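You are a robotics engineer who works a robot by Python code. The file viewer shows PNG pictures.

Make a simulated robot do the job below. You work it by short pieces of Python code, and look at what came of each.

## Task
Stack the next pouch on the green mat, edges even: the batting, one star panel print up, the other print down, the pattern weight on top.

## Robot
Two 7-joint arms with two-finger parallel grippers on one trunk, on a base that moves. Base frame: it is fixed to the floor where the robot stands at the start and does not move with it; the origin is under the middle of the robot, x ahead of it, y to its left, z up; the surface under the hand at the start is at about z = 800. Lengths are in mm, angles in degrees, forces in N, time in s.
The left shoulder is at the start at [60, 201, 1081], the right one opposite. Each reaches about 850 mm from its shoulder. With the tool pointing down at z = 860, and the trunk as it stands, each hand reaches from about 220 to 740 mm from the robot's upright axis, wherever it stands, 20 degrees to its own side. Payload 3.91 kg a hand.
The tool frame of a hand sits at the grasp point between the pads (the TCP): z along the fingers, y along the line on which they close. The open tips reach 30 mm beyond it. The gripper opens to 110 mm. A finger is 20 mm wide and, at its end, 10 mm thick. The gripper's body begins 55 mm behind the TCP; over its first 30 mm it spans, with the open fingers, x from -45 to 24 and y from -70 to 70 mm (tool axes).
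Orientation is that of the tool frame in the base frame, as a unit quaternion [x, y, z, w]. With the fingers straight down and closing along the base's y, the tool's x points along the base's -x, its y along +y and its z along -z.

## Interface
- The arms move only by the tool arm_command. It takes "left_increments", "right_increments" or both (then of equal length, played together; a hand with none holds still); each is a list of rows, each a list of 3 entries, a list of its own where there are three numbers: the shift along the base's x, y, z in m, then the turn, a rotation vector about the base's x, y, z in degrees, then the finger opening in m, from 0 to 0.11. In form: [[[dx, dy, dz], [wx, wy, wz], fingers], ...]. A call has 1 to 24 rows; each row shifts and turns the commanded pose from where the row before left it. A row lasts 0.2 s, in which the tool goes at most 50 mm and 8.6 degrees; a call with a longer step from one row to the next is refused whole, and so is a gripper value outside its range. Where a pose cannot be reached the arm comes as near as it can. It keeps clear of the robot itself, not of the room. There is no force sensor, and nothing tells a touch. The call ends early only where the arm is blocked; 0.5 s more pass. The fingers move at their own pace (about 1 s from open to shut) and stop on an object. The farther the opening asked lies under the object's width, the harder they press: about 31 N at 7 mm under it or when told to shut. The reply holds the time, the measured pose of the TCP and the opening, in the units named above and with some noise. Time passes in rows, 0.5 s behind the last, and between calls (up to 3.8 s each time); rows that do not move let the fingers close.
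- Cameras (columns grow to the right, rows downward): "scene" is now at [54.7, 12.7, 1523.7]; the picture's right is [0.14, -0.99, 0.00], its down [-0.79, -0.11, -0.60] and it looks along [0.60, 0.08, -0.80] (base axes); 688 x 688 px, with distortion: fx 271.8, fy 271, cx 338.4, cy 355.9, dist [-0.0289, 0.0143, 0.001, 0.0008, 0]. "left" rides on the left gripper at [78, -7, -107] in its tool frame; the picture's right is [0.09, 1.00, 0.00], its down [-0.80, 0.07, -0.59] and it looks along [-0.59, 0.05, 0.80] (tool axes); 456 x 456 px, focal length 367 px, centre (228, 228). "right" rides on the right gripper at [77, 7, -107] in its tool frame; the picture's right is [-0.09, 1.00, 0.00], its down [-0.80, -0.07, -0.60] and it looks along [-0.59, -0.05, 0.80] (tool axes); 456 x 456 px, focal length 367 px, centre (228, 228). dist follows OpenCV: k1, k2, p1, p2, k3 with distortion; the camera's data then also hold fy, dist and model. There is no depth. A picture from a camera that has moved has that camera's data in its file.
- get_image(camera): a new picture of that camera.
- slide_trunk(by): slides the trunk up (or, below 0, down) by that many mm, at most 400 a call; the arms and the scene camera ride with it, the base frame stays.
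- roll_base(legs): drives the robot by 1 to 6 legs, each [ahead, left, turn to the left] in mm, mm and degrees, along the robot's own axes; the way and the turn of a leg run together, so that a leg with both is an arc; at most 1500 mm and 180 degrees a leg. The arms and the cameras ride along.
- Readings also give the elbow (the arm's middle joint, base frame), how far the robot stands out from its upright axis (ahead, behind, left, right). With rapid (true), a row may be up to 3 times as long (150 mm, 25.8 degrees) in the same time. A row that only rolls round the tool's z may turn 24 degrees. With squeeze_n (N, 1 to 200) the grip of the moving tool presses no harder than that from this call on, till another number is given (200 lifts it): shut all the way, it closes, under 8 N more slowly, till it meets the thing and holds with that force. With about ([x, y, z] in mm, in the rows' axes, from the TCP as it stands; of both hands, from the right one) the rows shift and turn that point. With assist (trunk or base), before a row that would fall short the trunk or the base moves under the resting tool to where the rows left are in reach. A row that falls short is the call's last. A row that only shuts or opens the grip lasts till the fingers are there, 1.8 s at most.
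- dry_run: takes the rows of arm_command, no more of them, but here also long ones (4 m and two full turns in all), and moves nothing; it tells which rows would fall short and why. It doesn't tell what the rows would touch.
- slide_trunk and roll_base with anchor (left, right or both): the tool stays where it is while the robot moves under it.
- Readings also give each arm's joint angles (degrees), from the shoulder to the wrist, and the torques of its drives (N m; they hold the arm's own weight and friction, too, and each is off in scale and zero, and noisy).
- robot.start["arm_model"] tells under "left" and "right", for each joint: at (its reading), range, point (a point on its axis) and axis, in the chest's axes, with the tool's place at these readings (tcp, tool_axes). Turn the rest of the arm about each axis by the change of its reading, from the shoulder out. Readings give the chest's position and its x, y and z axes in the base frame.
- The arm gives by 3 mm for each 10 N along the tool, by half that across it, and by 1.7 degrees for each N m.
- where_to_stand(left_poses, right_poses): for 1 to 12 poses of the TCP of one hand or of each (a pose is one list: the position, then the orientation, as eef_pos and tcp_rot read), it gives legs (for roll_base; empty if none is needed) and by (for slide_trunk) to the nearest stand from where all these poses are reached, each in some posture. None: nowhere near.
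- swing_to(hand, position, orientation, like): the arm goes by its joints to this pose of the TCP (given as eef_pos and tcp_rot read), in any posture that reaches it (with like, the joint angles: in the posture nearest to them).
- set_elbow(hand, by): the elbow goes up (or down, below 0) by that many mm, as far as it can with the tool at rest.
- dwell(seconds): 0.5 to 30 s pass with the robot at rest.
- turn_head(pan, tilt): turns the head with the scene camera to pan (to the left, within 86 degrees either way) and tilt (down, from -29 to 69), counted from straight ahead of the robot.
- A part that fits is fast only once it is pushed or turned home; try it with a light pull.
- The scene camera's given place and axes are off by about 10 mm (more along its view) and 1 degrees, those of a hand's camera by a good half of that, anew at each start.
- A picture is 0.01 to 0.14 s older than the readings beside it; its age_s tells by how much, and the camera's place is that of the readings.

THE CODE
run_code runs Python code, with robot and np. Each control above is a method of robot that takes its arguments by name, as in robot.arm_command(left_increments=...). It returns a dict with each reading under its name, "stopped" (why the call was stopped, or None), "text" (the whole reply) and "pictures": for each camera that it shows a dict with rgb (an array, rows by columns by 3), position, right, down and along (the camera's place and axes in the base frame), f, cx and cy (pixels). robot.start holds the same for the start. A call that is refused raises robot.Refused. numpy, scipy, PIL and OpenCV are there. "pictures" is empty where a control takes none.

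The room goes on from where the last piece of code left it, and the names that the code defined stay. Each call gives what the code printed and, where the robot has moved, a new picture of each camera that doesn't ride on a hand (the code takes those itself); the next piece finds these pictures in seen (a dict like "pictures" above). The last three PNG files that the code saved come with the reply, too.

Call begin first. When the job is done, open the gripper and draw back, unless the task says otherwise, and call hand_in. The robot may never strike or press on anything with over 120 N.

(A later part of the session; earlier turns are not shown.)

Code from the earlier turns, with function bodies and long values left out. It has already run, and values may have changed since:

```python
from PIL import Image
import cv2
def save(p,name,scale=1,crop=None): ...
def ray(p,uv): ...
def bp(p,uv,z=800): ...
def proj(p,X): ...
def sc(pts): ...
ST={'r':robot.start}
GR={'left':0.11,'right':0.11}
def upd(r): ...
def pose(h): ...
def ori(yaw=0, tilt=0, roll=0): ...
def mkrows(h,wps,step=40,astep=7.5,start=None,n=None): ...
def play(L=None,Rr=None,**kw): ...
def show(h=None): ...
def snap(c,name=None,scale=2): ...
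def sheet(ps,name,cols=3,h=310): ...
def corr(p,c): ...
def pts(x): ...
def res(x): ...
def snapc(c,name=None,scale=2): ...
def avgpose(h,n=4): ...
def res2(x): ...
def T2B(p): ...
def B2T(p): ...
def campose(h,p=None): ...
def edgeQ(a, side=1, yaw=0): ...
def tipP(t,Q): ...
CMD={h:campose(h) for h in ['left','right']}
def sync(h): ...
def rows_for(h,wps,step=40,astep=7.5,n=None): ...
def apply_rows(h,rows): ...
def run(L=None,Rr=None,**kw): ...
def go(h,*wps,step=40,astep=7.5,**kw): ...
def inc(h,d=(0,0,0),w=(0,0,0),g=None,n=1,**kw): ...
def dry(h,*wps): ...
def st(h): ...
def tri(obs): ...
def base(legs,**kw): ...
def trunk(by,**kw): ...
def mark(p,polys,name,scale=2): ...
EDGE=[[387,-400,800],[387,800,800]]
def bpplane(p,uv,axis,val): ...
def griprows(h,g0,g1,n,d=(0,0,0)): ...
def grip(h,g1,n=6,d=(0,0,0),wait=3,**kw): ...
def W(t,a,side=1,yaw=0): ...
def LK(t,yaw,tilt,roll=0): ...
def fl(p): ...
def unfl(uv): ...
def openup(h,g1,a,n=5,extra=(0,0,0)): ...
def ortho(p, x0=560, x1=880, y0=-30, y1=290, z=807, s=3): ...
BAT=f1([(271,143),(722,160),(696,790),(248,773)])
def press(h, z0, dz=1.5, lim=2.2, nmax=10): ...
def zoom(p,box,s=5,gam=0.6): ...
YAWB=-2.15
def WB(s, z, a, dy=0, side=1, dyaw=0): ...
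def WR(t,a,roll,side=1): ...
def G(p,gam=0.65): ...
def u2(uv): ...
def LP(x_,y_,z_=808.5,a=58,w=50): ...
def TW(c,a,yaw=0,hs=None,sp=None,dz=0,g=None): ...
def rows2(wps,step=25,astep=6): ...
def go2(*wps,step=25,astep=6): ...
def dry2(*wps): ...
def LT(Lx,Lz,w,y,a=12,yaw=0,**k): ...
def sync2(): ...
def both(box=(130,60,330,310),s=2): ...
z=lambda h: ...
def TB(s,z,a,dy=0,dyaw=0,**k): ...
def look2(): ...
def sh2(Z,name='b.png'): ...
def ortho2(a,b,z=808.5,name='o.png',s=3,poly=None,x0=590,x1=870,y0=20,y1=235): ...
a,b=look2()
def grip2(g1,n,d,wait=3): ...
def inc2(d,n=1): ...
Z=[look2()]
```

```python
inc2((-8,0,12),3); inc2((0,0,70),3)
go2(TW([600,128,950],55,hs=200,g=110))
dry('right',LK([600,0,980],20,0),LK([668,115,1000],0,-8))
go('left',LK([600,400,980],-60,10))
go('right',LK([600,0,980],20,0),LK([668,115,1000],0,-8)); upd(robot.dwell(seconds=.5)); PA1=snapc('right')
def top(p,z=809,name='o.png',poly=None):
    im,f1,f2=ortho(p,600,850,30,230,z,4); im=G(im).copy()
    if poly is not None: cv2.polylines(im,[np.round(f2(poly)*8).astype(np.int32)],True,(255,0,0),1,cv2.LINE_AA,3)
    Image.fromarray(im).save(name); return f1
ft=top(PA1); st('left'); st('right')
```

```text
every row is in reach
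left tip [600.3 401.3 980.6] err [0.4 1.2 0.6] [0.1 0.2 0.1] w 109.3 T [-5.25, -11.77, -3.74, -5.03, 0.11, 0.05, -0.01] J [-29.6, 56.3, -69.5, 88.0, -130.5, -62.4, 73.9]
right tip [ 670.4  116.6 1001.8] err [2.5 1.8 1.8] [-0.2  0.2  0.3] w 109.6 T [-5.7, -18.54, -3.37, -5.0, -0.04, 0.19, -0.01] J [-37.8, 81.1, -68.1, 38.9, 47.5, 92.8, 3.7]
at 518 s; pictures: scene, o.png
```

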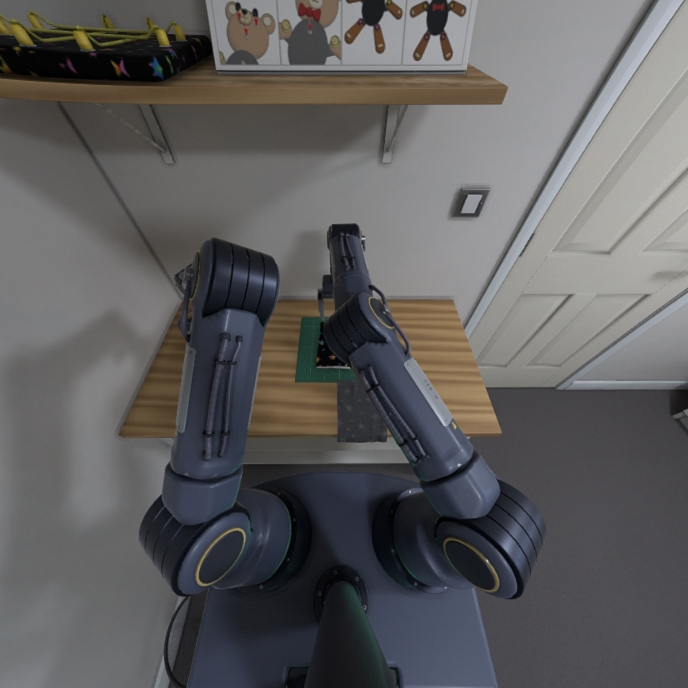

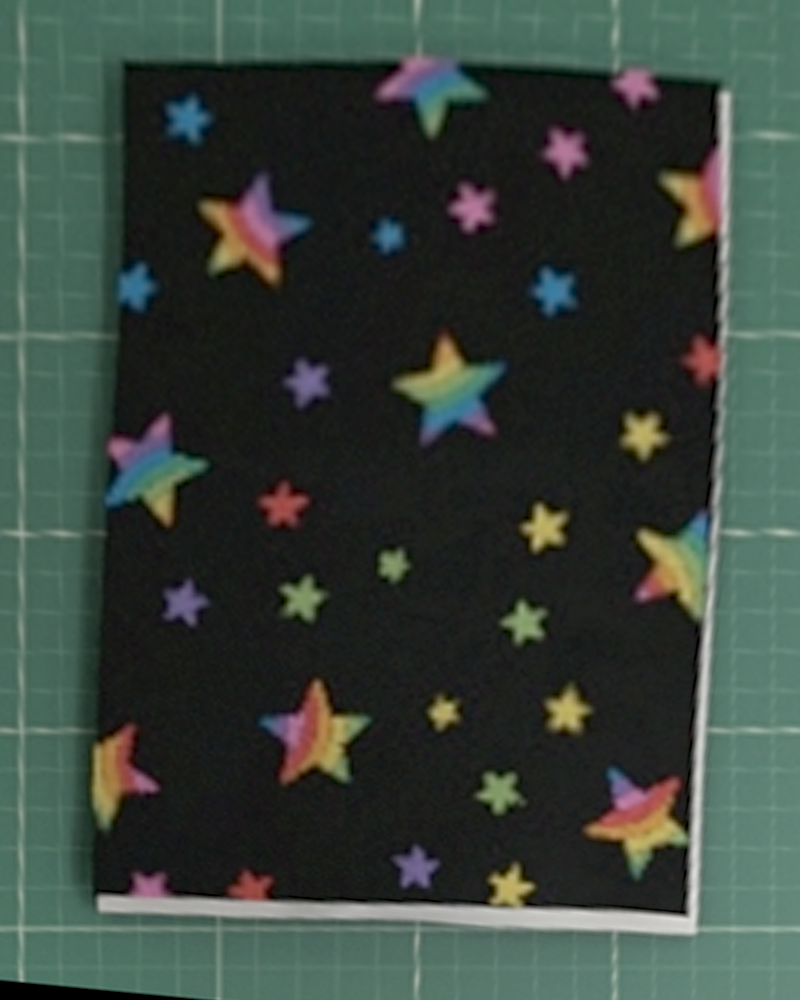

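```python
go('right',LK([652,132,870],YAWB,0)+(90,),LK([652,132,822],YAWB,0),step=25); sync('right')
go('right',LK([652,132,812],YAWB,0),step=5); st('right')
for i in range(5):
    inc('right',(0,0,-1.5)); st('right')
    if i>=2 and campose('right')[0][2]-CMD['right'][0][2]>1.5: break
a=snapc('right')
inc('right',(-4,-1.8,0),n=3); b=snapc('right'); st('right')
sheet([G(a['rgb']),G(b['rgb'])],'right.png',2,310)
```

```text
right tip [651.7 133.4 812.1] err [-0.5  1.5  0.1] [-0.1 -0.4  0.1] w 89.8 T [-4.84, -17.48, -4.86, -4.27, -0.03, 0.14, 0.09] J [-43.0, 94.4, -62.4, 57.7, 56.0, 61.2, -0.8]
right tip [650.  134.3 812.7] err [-2.2  2.3  2.2] [-0.1 -0.2 -0.1] w 89.8 T [-4.69, -17.65, -4.53, -4.3, -0.05, 0.03, 0.11] J [-43.0, 94.5, -62.3, 57.5, 56.0, 61.2, -0.7]
right tip [652.7 134.1 811. ] err [0.6 2.1 2. ] [-0.2 -0.3  0.1] w 89.8 T [-4.92, -17.45, -4.82, -4.26, -0.07, 0.2, 0.09] J [-42.8, 95.9, -63.9, 56.8, 58.0, 61.7, -1.1]
right tip [653.3 133.7 809.9] err [1.2 1.8 2.4] [-0.2 -0.3  0.1] w 89.7 T [-4.98, -17.41, -4.8, -4.18, 0.02, 0.04, 0.04] J [-42.7, 96.0, -63.8, 56.7, 58.0, 61.6, -1.2]
right tip [648.9 131.4 809.7] err [0.7 1.2 2.2] [-0.  -0.3  0. ] w 89.8 T [-5.25, -18.02, -4.48, -3.92, 0.02, 0.1, -0.02] J [-43.3, 95.6, -63.5, 58.4, 58.2, 60.9, -2.0]
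at 524 s; pictures: scene, right.png
```

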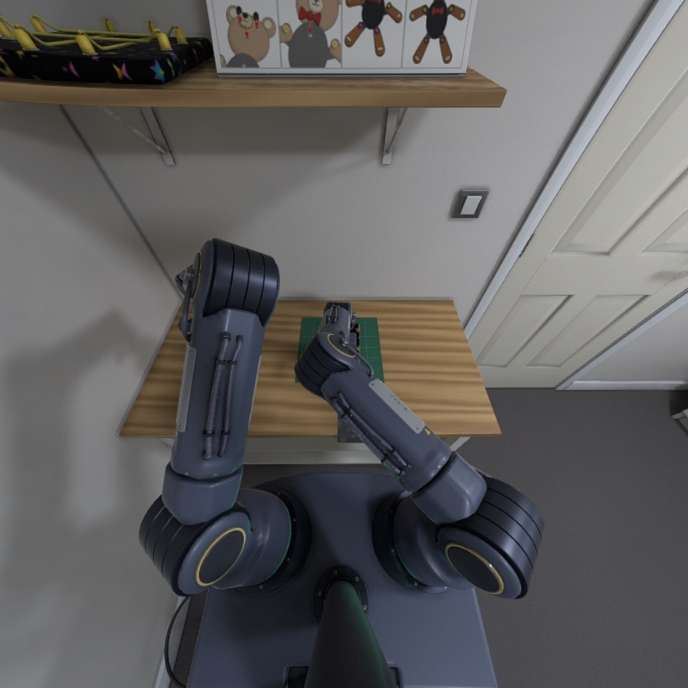

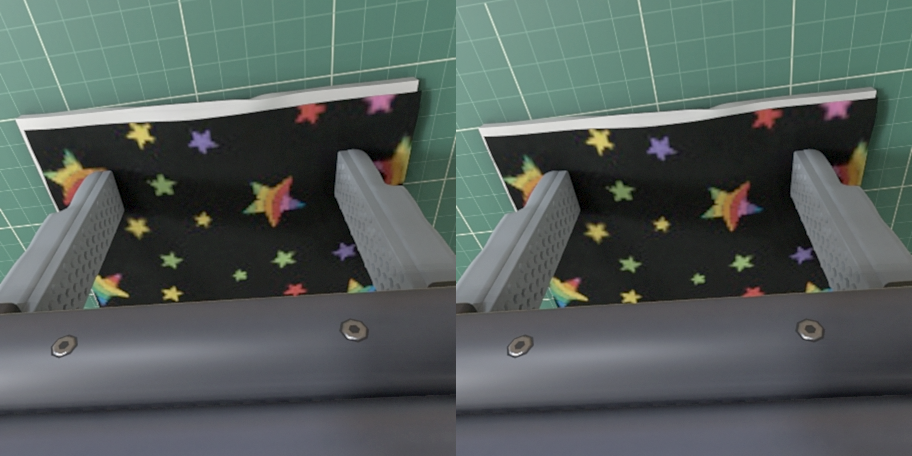

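```python
inc('right',(0,0,-1.5)); st('right'); a=snapc('right')
inc('right',(-3,-1.3,0),n=3); b=snapc('right'); st('right')
inc('right',(0,0,12),n=3); c=snapc('right')
sheet([zoom(x_,(0,60,456,230),2) for x_ in (a,b,c)],'right.png',1,900)
```

```text
right tip [648.9 132.4 808.3] err [0.7 2.2 2.3] [-0.1 -0.4  0.1] w 89.7 T [-4.67, -17.29, -4.4, -3.51, -0.02, 0.09, 0.01] J [-43.3, 95.8, -63.4, 58.2, 58.2, 60.8, -1.8]
right tip [646.5 131.1 807.9] err [1.3 2.2 1.9] [-0.1 -0.4  0.1] w 89.8 T [-4.87, -16.28, -4.06, -2.85, -0.13, 0.48, 0.03] J [-43.6, 95.5, -63.2, 59.2, 58.3, 60.3, -2.4]
at 527 s; pictures: scene, right.png
```

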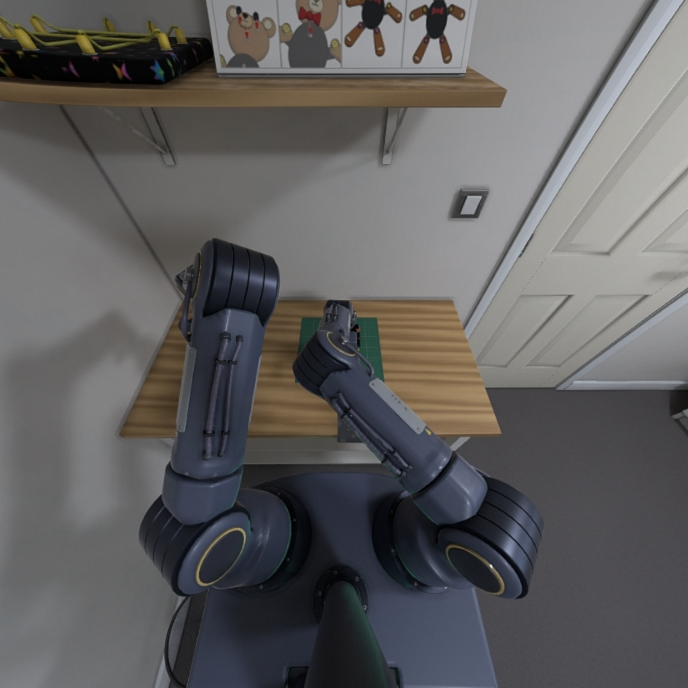

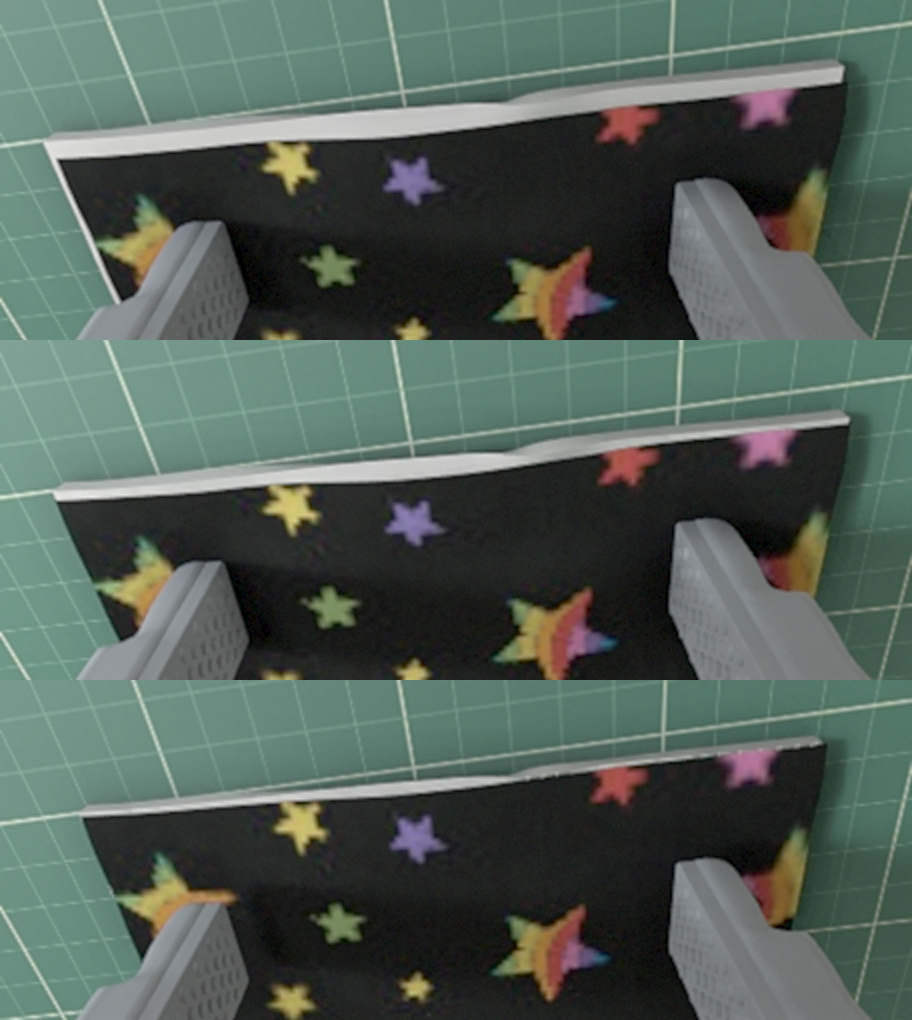

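```python
inc('right',(0,0,50),n=2); go('right',LK([668,115,1000],0,-8)+(110,)); upd(robot.dwell(seconds=.5)); PA2=snapc('right'); ft=top(PA2)
go('right',LK([520,60,950],0,0),LK([420,60,910],0,0)); upd(robot.dwell(seconds=.5)); c=snapc('right'); Image.fromarray(zoom(c,(0,0,456,310),2,0.7)).save('right.png')
```

```text
at 532 s; pictures: scene, o.png, right.png
```

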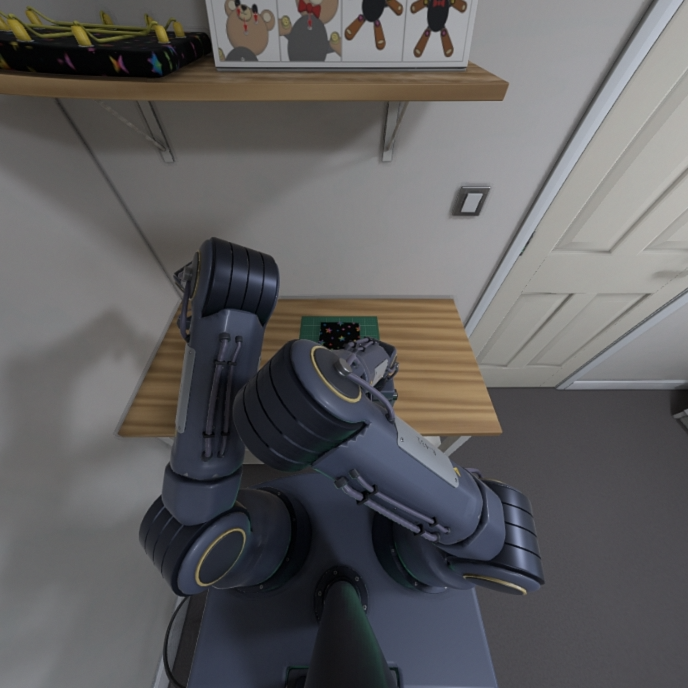

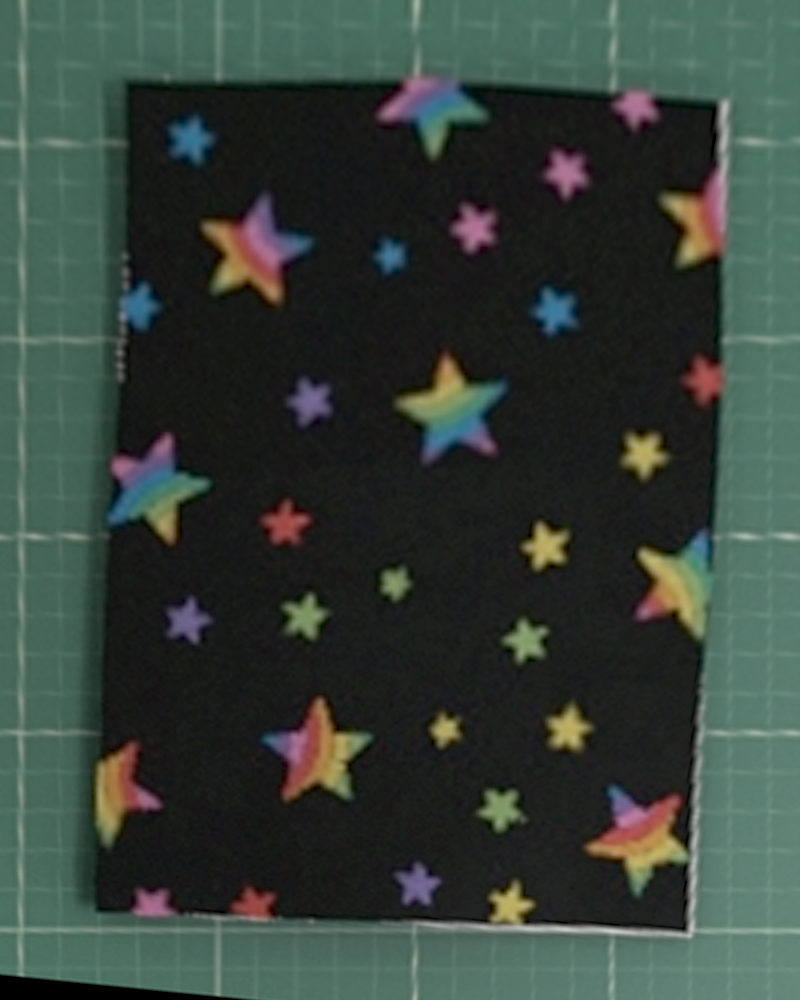

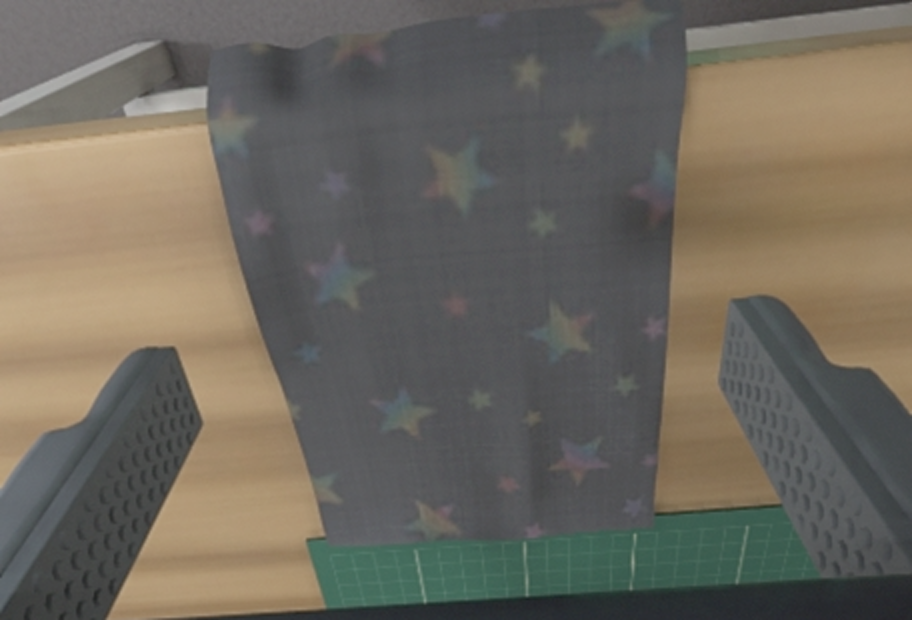

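```python
PANA=ft([(128,83),(719,101),(687,929),(97,911)]); print(PANA,PANA.mean(0))
far=B2T(bp(c,np.array([(328,545),(655,528)])/2-.25,804)); side=B2T(bp(c,np.array([(213,140),(684,100)])/2-.25,801.8)); print(far,side)
print(bpplane(c,[(213/2,48/2)],1,side[0,1]))
YBB=side[:,1].mean()
go('right',LK([450,-60,950],20,5))
go('left',LK([500,330,960],-70,10))
base([[-222,-60,0]]); upd(robot.dwell(seconds=1)); sync('left'); sync('right'); st('left'); st('right')
HS=58
wps=[TW([300,YBB,900],45,hs=90,g=56),LT(335,765,56,YBB),LT(383,765,56,YBB),TW([370,YBB,803],12),TW([410,YBB,885],42),TW([455,YBB,940],56),TW([505,YBB,1045],60)]
dry2(*wps)
```

```text
[[829.1 197.9]
 [824.6  50.1]
 [617.6  58.1]
 [622.1 205.6]] [723.4 127.9]
[[571.  -13.7 804. ]
 [574.7 134.8 804. ]] [[395.  -14.  801.8]
 [398.4 134.  801.8]]
[[372.6 -14.  776.6]]
base [-144.9, 83.8, -7.0] [-154.    65.7] [501.0, 287.0, 329.0, 296.0]
left tip [276.5 267.7 962. ] err [0. 0. 0.] [0. 0. 0.] w 109.3 T [-4.47, -9.12, -2.73, -3.82, 0.11, -0.03, -0.01] J [-45.4, 50.0, -69.4, 112.3, -129.9, -50.1, 62.6]
right tip [ 229.3 -121.3  949.9] err [0. 0. 0.] [0. 0. 0.] w 109.7 T [-3.17, -8.13, -3.17, -4.42, 0.0, 0.06, 0.03] J [-58.9, 52.5, -72.6, 124.0, 52.9, 40.6, -65.4]
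9 every row is in reach
at 538 s; pictures: scene
```

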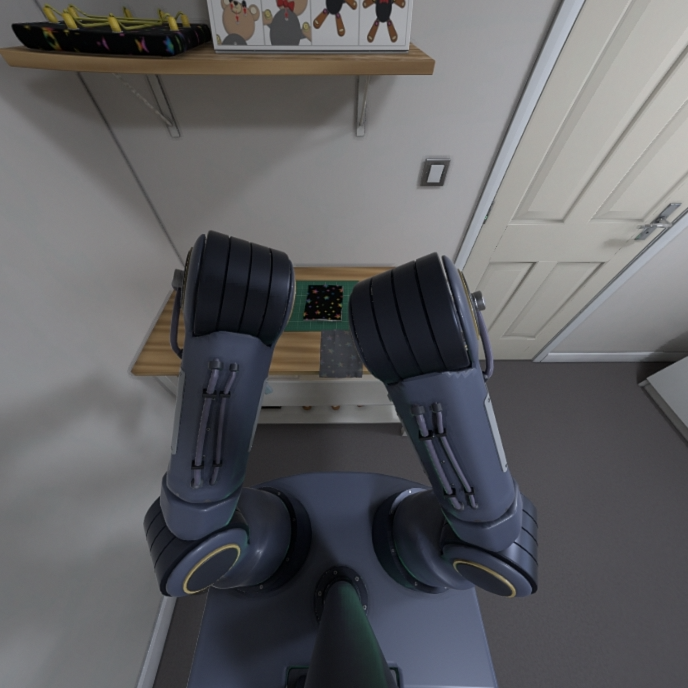

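```python
go2(TW([300,YBB,900],45,hs=90,g=56),LT(335,764,56,YBB)); sync2(); go2(LT(348,764,56,YBB),step=10); st('left'); st('right')
a=snapc('left'); b=snapc('right')
for p,n in ((a,'left.png'),(b,'right.png')): mark(dict(p,rgb=G(p['rgb'][:310])),[EDGE,[[372,YBB-74,778],[372,YBB+74,778]]],n)
```

```text
sync left [ 2.3 -0.8 -1.3] [ 0.1 -0.1  0.1]
sync right [ 0.1 -1.3  1. ] [-0.2  0.   0.2]
left tip [352.8 117.4 789.8] err [-1.1 -0.7 -1.6] [ 0.1 -0.2  0.1] w 56.4 T [-3.45, -13.38, -3.24, 1.25, 0.39, -0.79, 0.04] J [-44.6, 105.2, -34.7, 112.0, 25.5, -88.7, -58.2]
right tip [353.    2.3 792.7] err [-0.9  0.3  1.3] [ 0.3 -0.  -0.2] w 55.9 T [-4.21, -13.25, 1.47, 0.87, -0.38, -1.03, 0.07] J [-4.2, 89.3, -5.9, 112.3, -6.8, -96.4, -103.5]
at 547 s; pictures: scene, left.png, right.png
```

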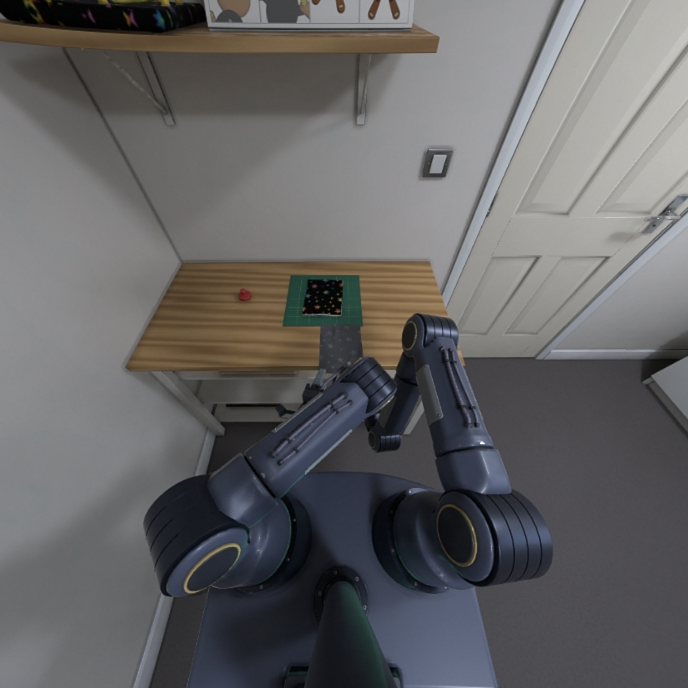

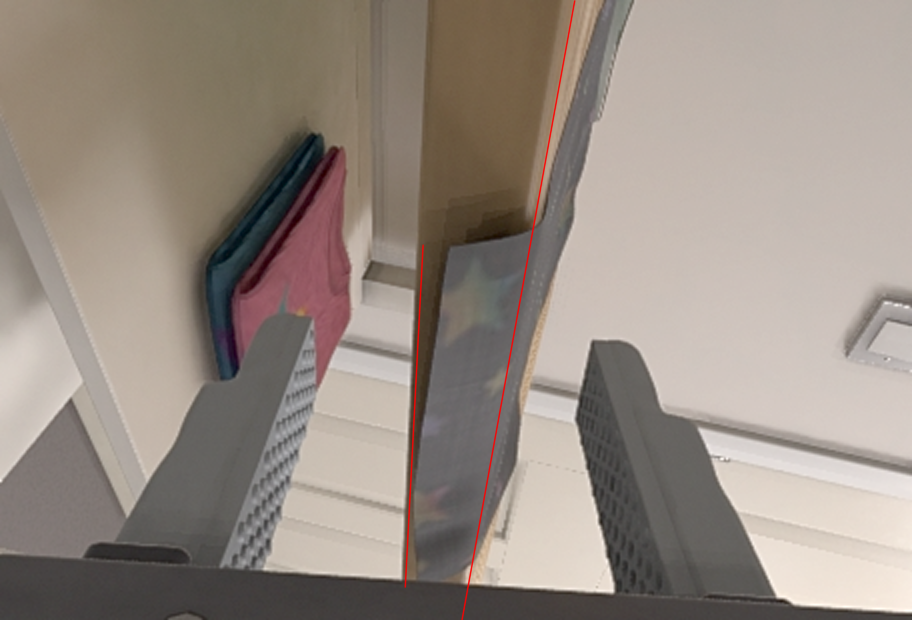

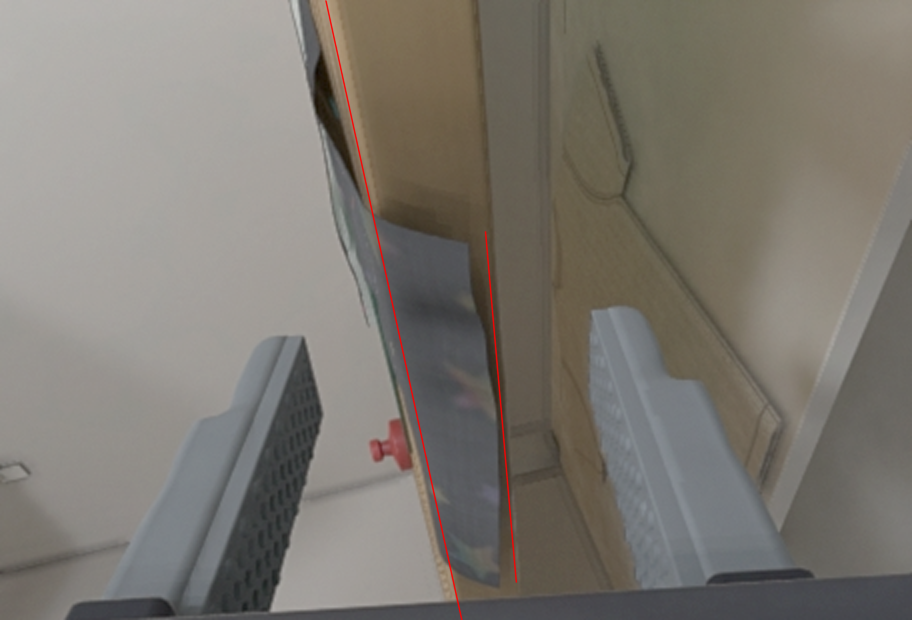

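```python
print(bpplane(a,[(451/2,246/2)],1,134),bpplane(b,[(467/2,243/2)],1,-14))
print(B2T(tri([(a,(451/2,246/2)),(b,(499/2,587/2))])))
print(B2T(ST['r']['left_elbow']),B2T(ST['r']['right_elbow']),ST['r']['trunk travel left (down, up)'])
go2(LT(325,764,56,YBB),step=10)
r=upd(robot.set_elbow(hand='left',by=80)); print(r['text'][-200:]); st('left'); print(B2T(ST['r']['left_elbow']))
```

```text
[[373.3 134.  784.3]] [[368.7 -14.  782.5]]
[371.8 135.  784.3]
[ 137.7   17.5 1108.6] [ 241.2 -118.  1124.9] [-564.0, 26.0]
0]
stands out: [497.0, 287.0, 297.0, 287.0]
chest position: [-144.4, 80.4, 1136.5]
chest axes: [[0.9923, -0.1241, -0.0021], [0.1241, 0.9923, 0.0004], [0.002, -0.0006, 1.0]]
head pan, tilt: [0.0, 55.0]
left tip [328.7 118.9 790.4] err [-2.2  0.8 -1.1] [-0.2 -0.   0.2] w 56.4 T [-4.74, -13.23, -1.81, 1.71, 0.24, -0.89, 0.02] J [-33.8, 104.5, -25.9, 110.7, 20.3, -97.3, -70.0]
[ 176.    62.1 1120.4]
at 549 s; pictures: scene
```

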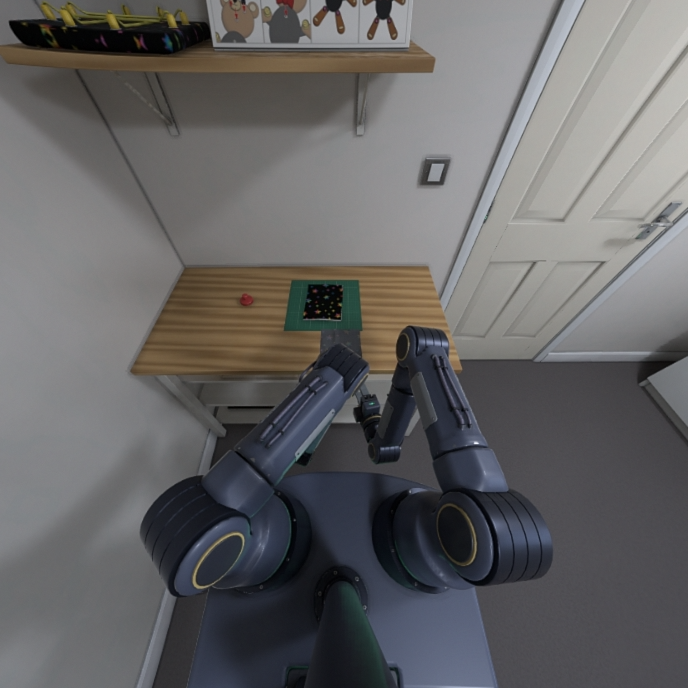

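```python
w=TW([290,YBB+170,930],30)[0]
go('left',LT(300,800,56,YBB)[0][:2],(w[0],w[1]),step=25); st('left')
r=upd(robot.swing_to(hand='left',position=[float(v) for v in w[0]],orientation=[float(v) for v in w[1].as_quat()],like=[25,60,15,130,-10,-75,-100])); sync('left'); st('left'); print(B2T(ST['r']['left_elbow']))
dry2(LT(335,768,56,YBB),LT(383,765,56,YBB),TW([370,YBB,803],12),TW([410,YBB,885],42),TW([455,YBB,940],56),TW([505,YBB,1045],60))
```

```text
left tip [290.8 288.2 929.9] err [ 0.9  0.3 -0.1] [-0.3  0.1 -0.1] w 56.4 T [-4.44, -10.33, -3.34, 0.92, 0.64, -0.63, -0.09] J [-28.0, 79.5, -67.0, 139.9, -29.2, -97.8, -48.2]
left tip [288.5 288.2 931. ] err [0. 0. 0.] [0. 0. 0.] w 56.4 T [-3.35, -10.29, 3.09, 0.99, -0.53, -0.79, 0.02] J [44.6, 43.1, 15.3, 140.3, -30.1, -53.7, -117.5]
[  70.6  497.7 1313.9]
7 every row is in reach
at 555 s; pictures: scene
```

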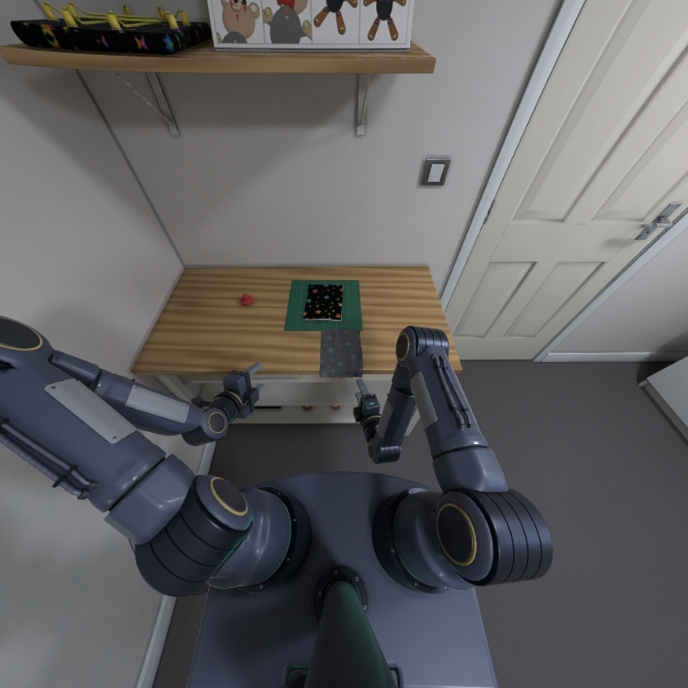

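```python
go2(LT(315,790,56,YBB),LT(335,768,56,YBB)); sync2()
go2(LT(382.5,768,56,YBB),step=8); st('left'); st('right')
Z=[]
for L_ in [(382.5,783,38),(380,792,26),(376.5,799,14)]:
    go2(LT(*L_,YBB),step=3); Z.append(both())
sheet([z[0] for z in Z]+[z[1] for z in Z],'b.png',3,900); st('left'); st('right')
```

```text
sync left [ 1.1 -0.5 -0.5] [-0.1  0.1  0. ]
sync right [-0.3  0.1  0.9] [ 0.2  0.  -0.3]
left tip [388.1 117.2 795.9] err [-0.2 -0.8  0.5] [-0.1  0.  -0.1] w 56.4 T [-4.93, -12.51, 4.69, 2.72, -0.74, -0.8, -0.06] J [25.6, 94.3, 18.4, 103.8, -27.6, -80.3, -132.8]
right tip [388.1   3.  793.3] err [-0.1  0.9 -2. ] [0.2 0.1 0.3] w 55.9 T [-4.46, -14.33, 1.88, -0.16, -0.2, -1.08, -0.05] J [-4.1, 91.4, -7.9, 103.6, -7.6, -89.9, -100.8]
left tip [377.1 117.6 805.3] err [-0.9 -0.4 -0.6] [-0.3 -0.1  0. ] w 14.4 T [-4.87, -11.74, 4.94, 1.95, -0.82, -0.67, -0.03] J [25.5, 92.5, 18.7, 108.1, -26.8, -82.6, -134.1]
right tip [378.3   2.8 804.9] err [ 0.4  0.7 -0.9] [-0.3  0.2  0.3] w 13.8 T [-4.23, -13.2, 1.65, -0.13, -0.34, -1.13, 0.02] J [-4.6, 88.6, -7.0, 108.2, -7.0, -91.4, -102.4]
at 564 s; pictures: scene, b.png
```

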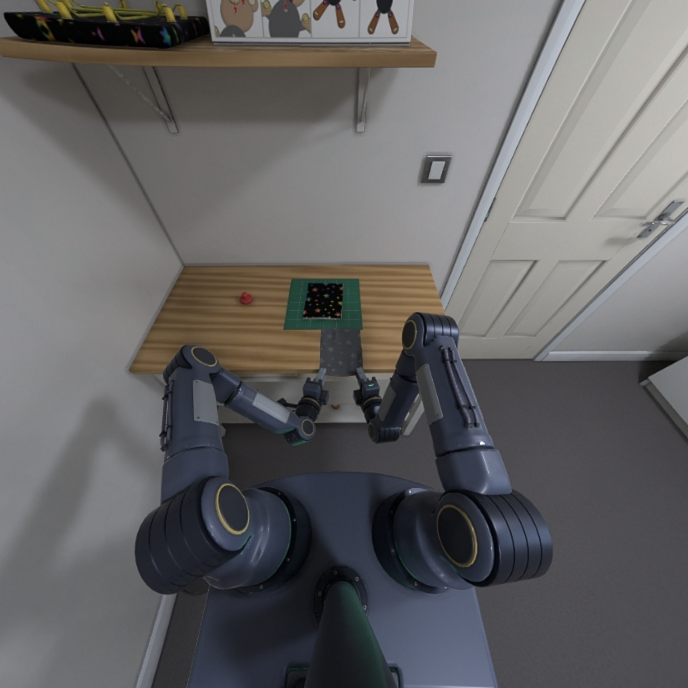

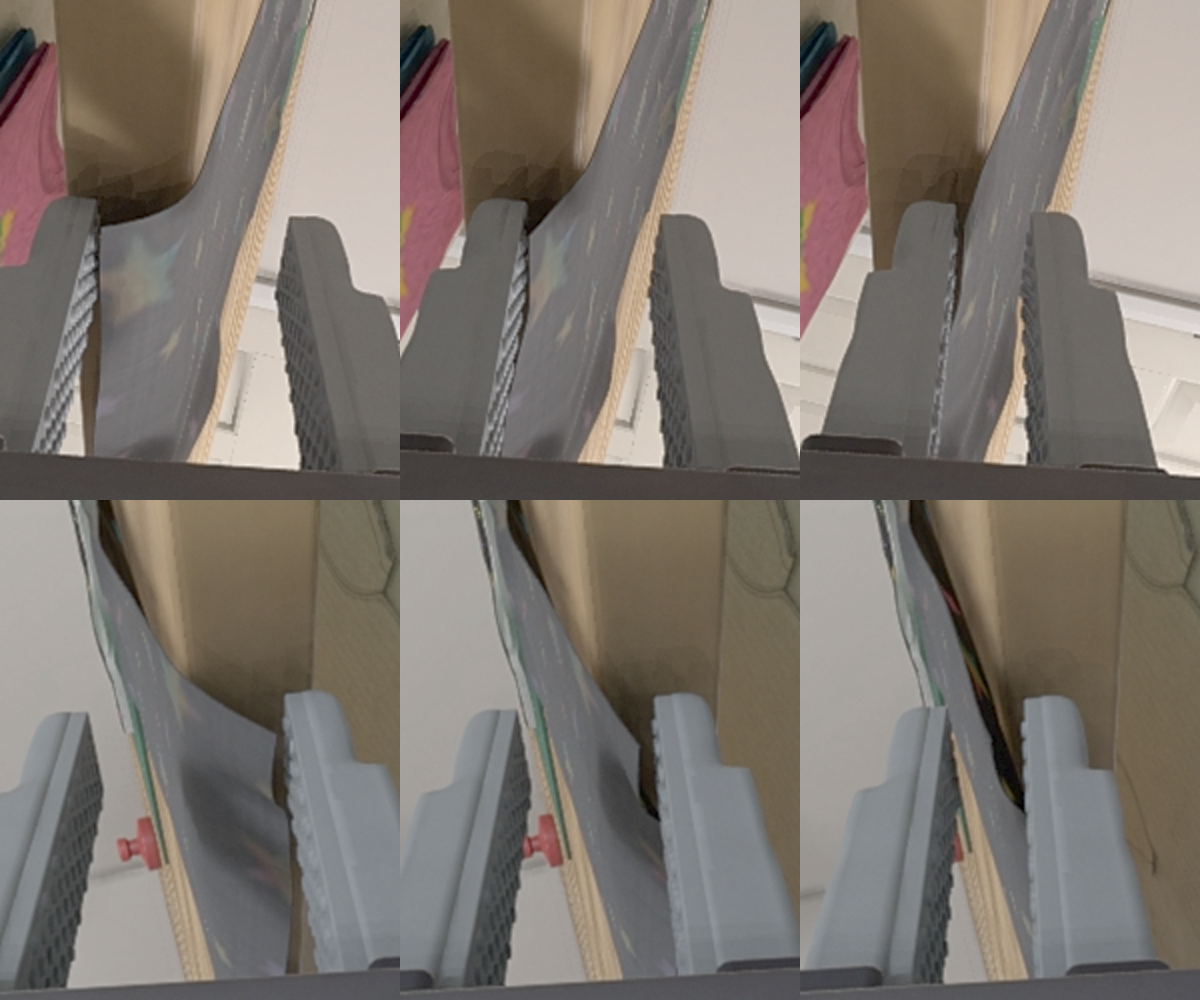

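```python
go2(LT(376,801,7,YBB),step=3)
go2(LT(376,801.5,0,YBB),step=3); z=lambda h:[[[0,0,0],[0,0,0],0.0]]*4; run(z('left'),z('right')); Z0=both((150,100,310,270),3); st('left'); st('right')
sheet(list(Z0),'c.png',2,900)
if ST['r']['left_grip_width']>1 and ST['r']['right_grip_width']>1:
    HS=57.5; Z=[]
    for w in [TW([386,YBB,835],25),TW([418,YBB,885],42),TW([463,YBB,940],56),TW([513,YBB,1000],60),TW([505,YBB,1045],60)]:
        r=go2(w,step=15,astep=4); Z.append(look2())
        if r.get('off'): break
    st('left'); st('right'); sh2(Z[0:2]+Z[-1:])
```

```text
left tip [376.3 118.1 802.7] err [0.3 0.2 1.2] [-0.3  0.1 -0. ] w 1.7 T [-4.82, -12.05, 4.96, 2.15, -0.79, -0.69, -0.04] J [25.6, 92.9, 18.4, 107.7, -27.1, -82.6, -133.8]
right tip [375.8   1.3 800.4] err [-0.2 -0.8 -1. ] [0.2 0.2 0.2] w 1.8 T [-4.12, -13.58, 1.81, 0.13, -0.37, -1.15, 0.02] J [-4.2, 89.5, -7.1, 107.8, -7.4, -91.9, -101.9]
left tip [ 504.8  117.9 1043.9] err [-0.3  0.5 -1.2] [-0.2 -0.3  0.1] w 1.7 T [-5.36, -13.4, -2.7, -6.46, 0.23, -0.31, 0.03] J [-43.4, 56.4, -53.3, 79.4, 53.2, 37.9, -118.4]
right tip [ 506.1    1.8 1042.2] err [ 1.1 -0.8 -2.8] [-0.1 -0.1  0.2] w 1.8 T [-4.19, -14.3, 0.0, -7.48, 0.0, -0.51, -0.01] J [-27.8, 46.9, -23.7, 78.8, 13.0, 29.4, -93.9]
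at 576 s; pictures: scene, c.png, b.png
```

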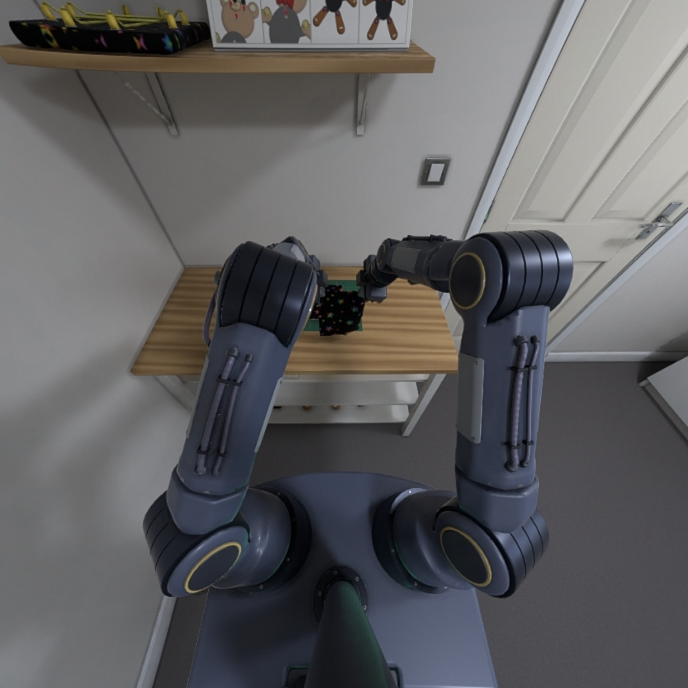

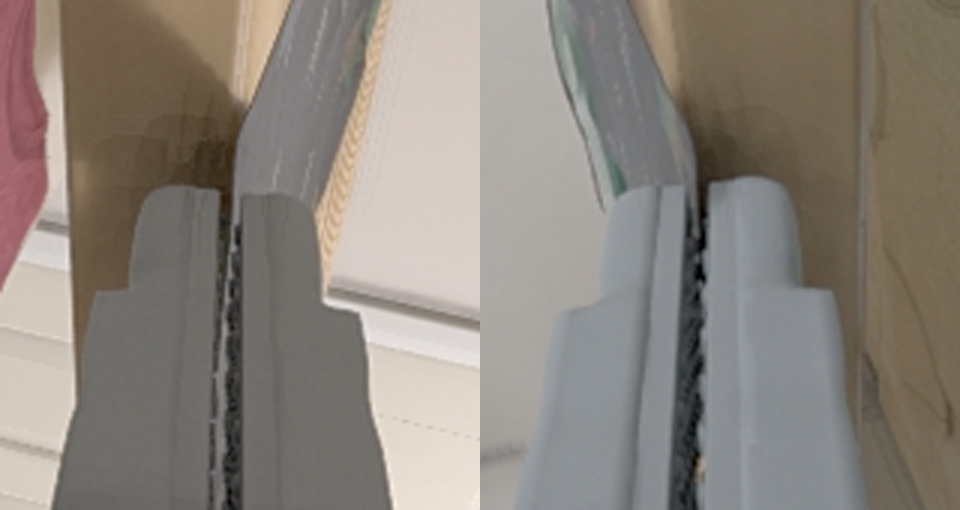

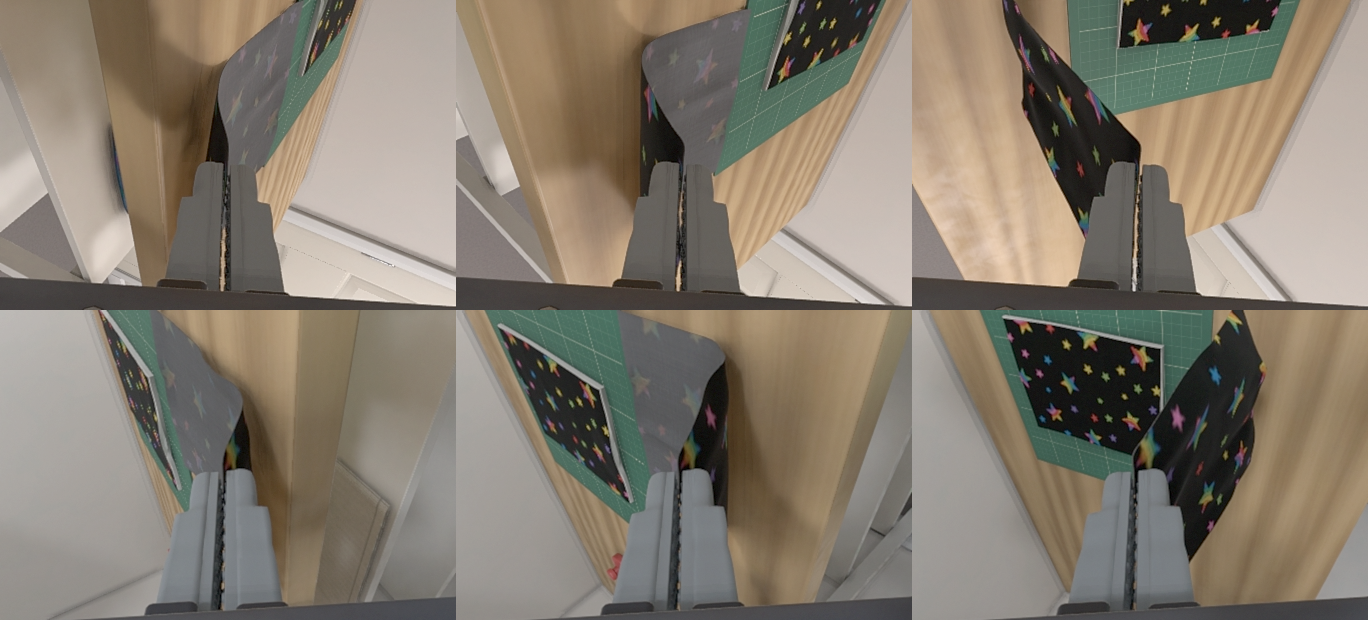

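```python
base([[218,58,0]]); upd(robot.dwell(seconds=1.5)); sync('left'); sync('right'); sync2(); st('left'); st('right')
dry2(TB(790,1035,56,1.5),TB(850,1015,50,1.5),TB(850,993,50,1.5),TB(800,989,60,1.5),TB(750,940,60,1.5),TB(708,890,55,1.5),TB(675,850,50,1.5),TB(635,822,45,1.5))
```

```text
base [79.9, 110.0, -7.0] [ 66.  118.9] [673.0, 287.0, 299.0, 296.0]
sync left [-0.2 -0.1 -0.4] [ 0. -0. -0.]
sync right [ 0.2  0.6 -1.6] [-0.1 -0.  -0. ]
left tip [ 723.4  176.8 1044. ] err [-0.9  0.2  0.4] [-0.   0.   0.1] w 1.7 T [-5.32, -13.28, -2.35, -6.11, 0.3, -0.34, -0.06] J [-43.2, 56.5, -53.3, 78.9, 52.7, 38.4, -117.9]
right tip [ 725.1   60.6 1043.5] err [0.7 0.1 1.1] [ 0.  -0.   0.2] w 1.8 T [-4.35, -14.02, 0.54, -7.25, 0.14, -0.55, 0.0] J [-27.5, 47.0, -23.5, 78.7, 13.0, 29.6, -93.9]
8 every row is in reach
at 583 s; pictures: scene
```

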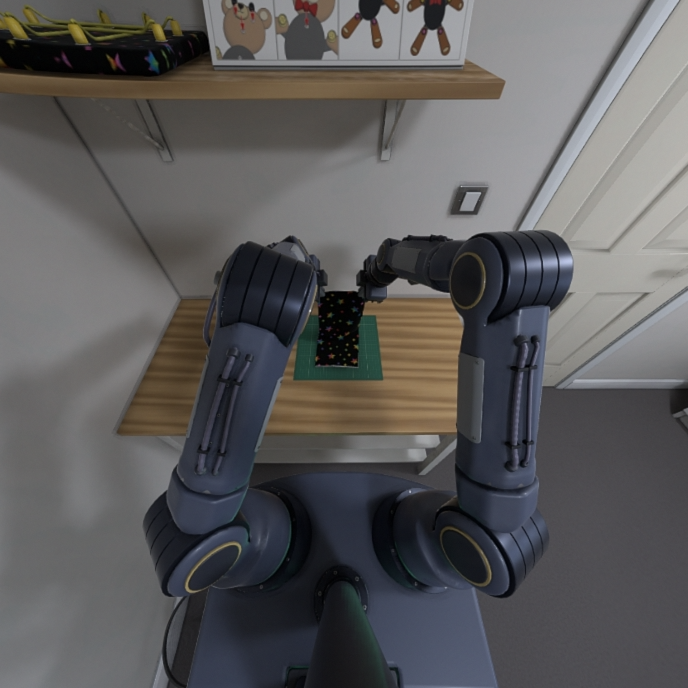

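```python
DY=1.5
go2(TB(790,1035,56,DY),TB(853,1017,50,DY),step=15,astep=4); upd(robot.dwell(seconds=1.5))
Z=[look2()]
for w in [TB(853,994,50,DY),TB(803,990,60,DY),TB(780,976,62,DY)]:
    r=go2(w,step=8,astep=3); Z.append(look2())
    if r.get('off'): break
sh2(Z[1:]); st('left'); st('right')
```

```text
left tip [781.2 184.1 976. ] err [-1.1 -1.3 -0. ] [ 0.1 -0.2  0.2] w 1.7 T [-6.59, -16.36, -2.57, -6.38, 0.14, -0.19, -0.01] J [-30.5, 67.8, -48.2, 62.6, 53.9, 41.3, -118.7]
right tip [776.3  70.2 976.5] err [-1.6 -0.2  0.5] [-0.2 -0.1  0.2] w 1.8 T [-5.51, -16.2, -0.08, -8.07, 0.06, -0.4, 0.06] J [-22.3, 61.0, -22.3, 64.0, 14.5, 31.2, -91.9]
at 592 s; pictures: scene, b.png
```

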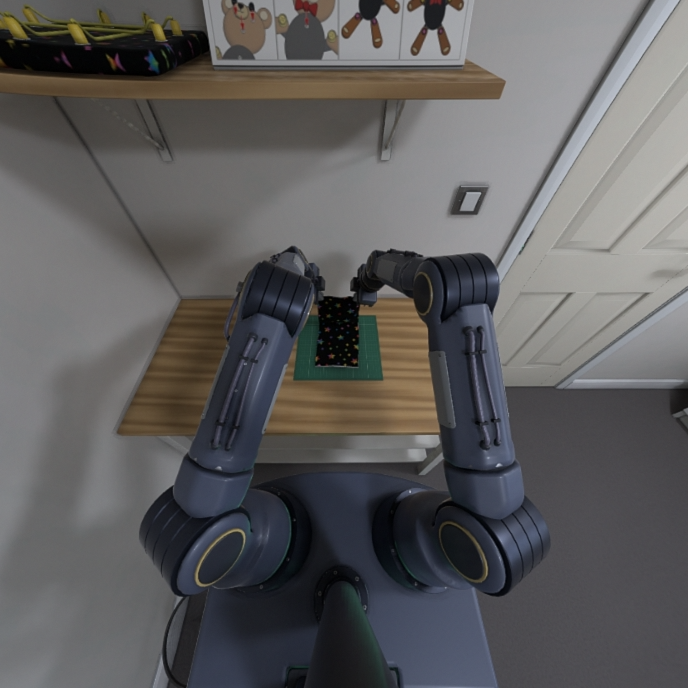

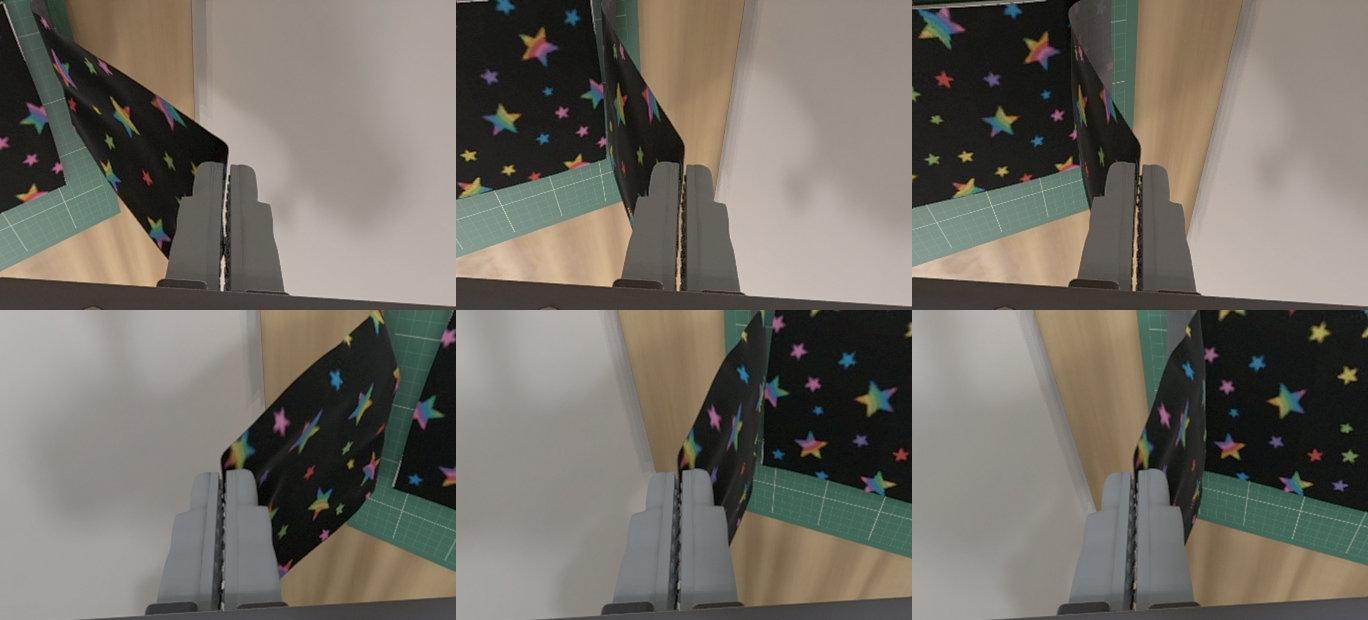

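```python
Z=[]
for w in [TB(750,941,60,DY),TB(708,891,55,DY)]:
    r=go2(w,step=8,astep=3); Z.append(look2())
    if r.get('off'): break
sh2(Z); st('left'); st('right'); ortho2(*Z[-1],z=810)
```

```text
left tip [711.1 188.6 890.9] err [ 0.9  0.5 -0.1] [0.  0.  0.2] w 1.7 T [-5.45, -16.06, 1.69, -4.44, -0.1, 0.03, -0.06] J [-12.6, 58.4, -10.1, 88.8, 75.2, 1.6, -167.3]
right tip [705.   73.9 892.4] err [-0.9  0.8  1.4] [-0.  -0.2  0.2] w 1.8 T [-4.86, -15.23, 1.11, -5.9, -0.08, -0.6, 0.01] J [-19.1, 59.8, -13.9, 89.4, 13.3, -1.4, -96.6]
at 596 s; pictures: scene, b.png, o.png
```

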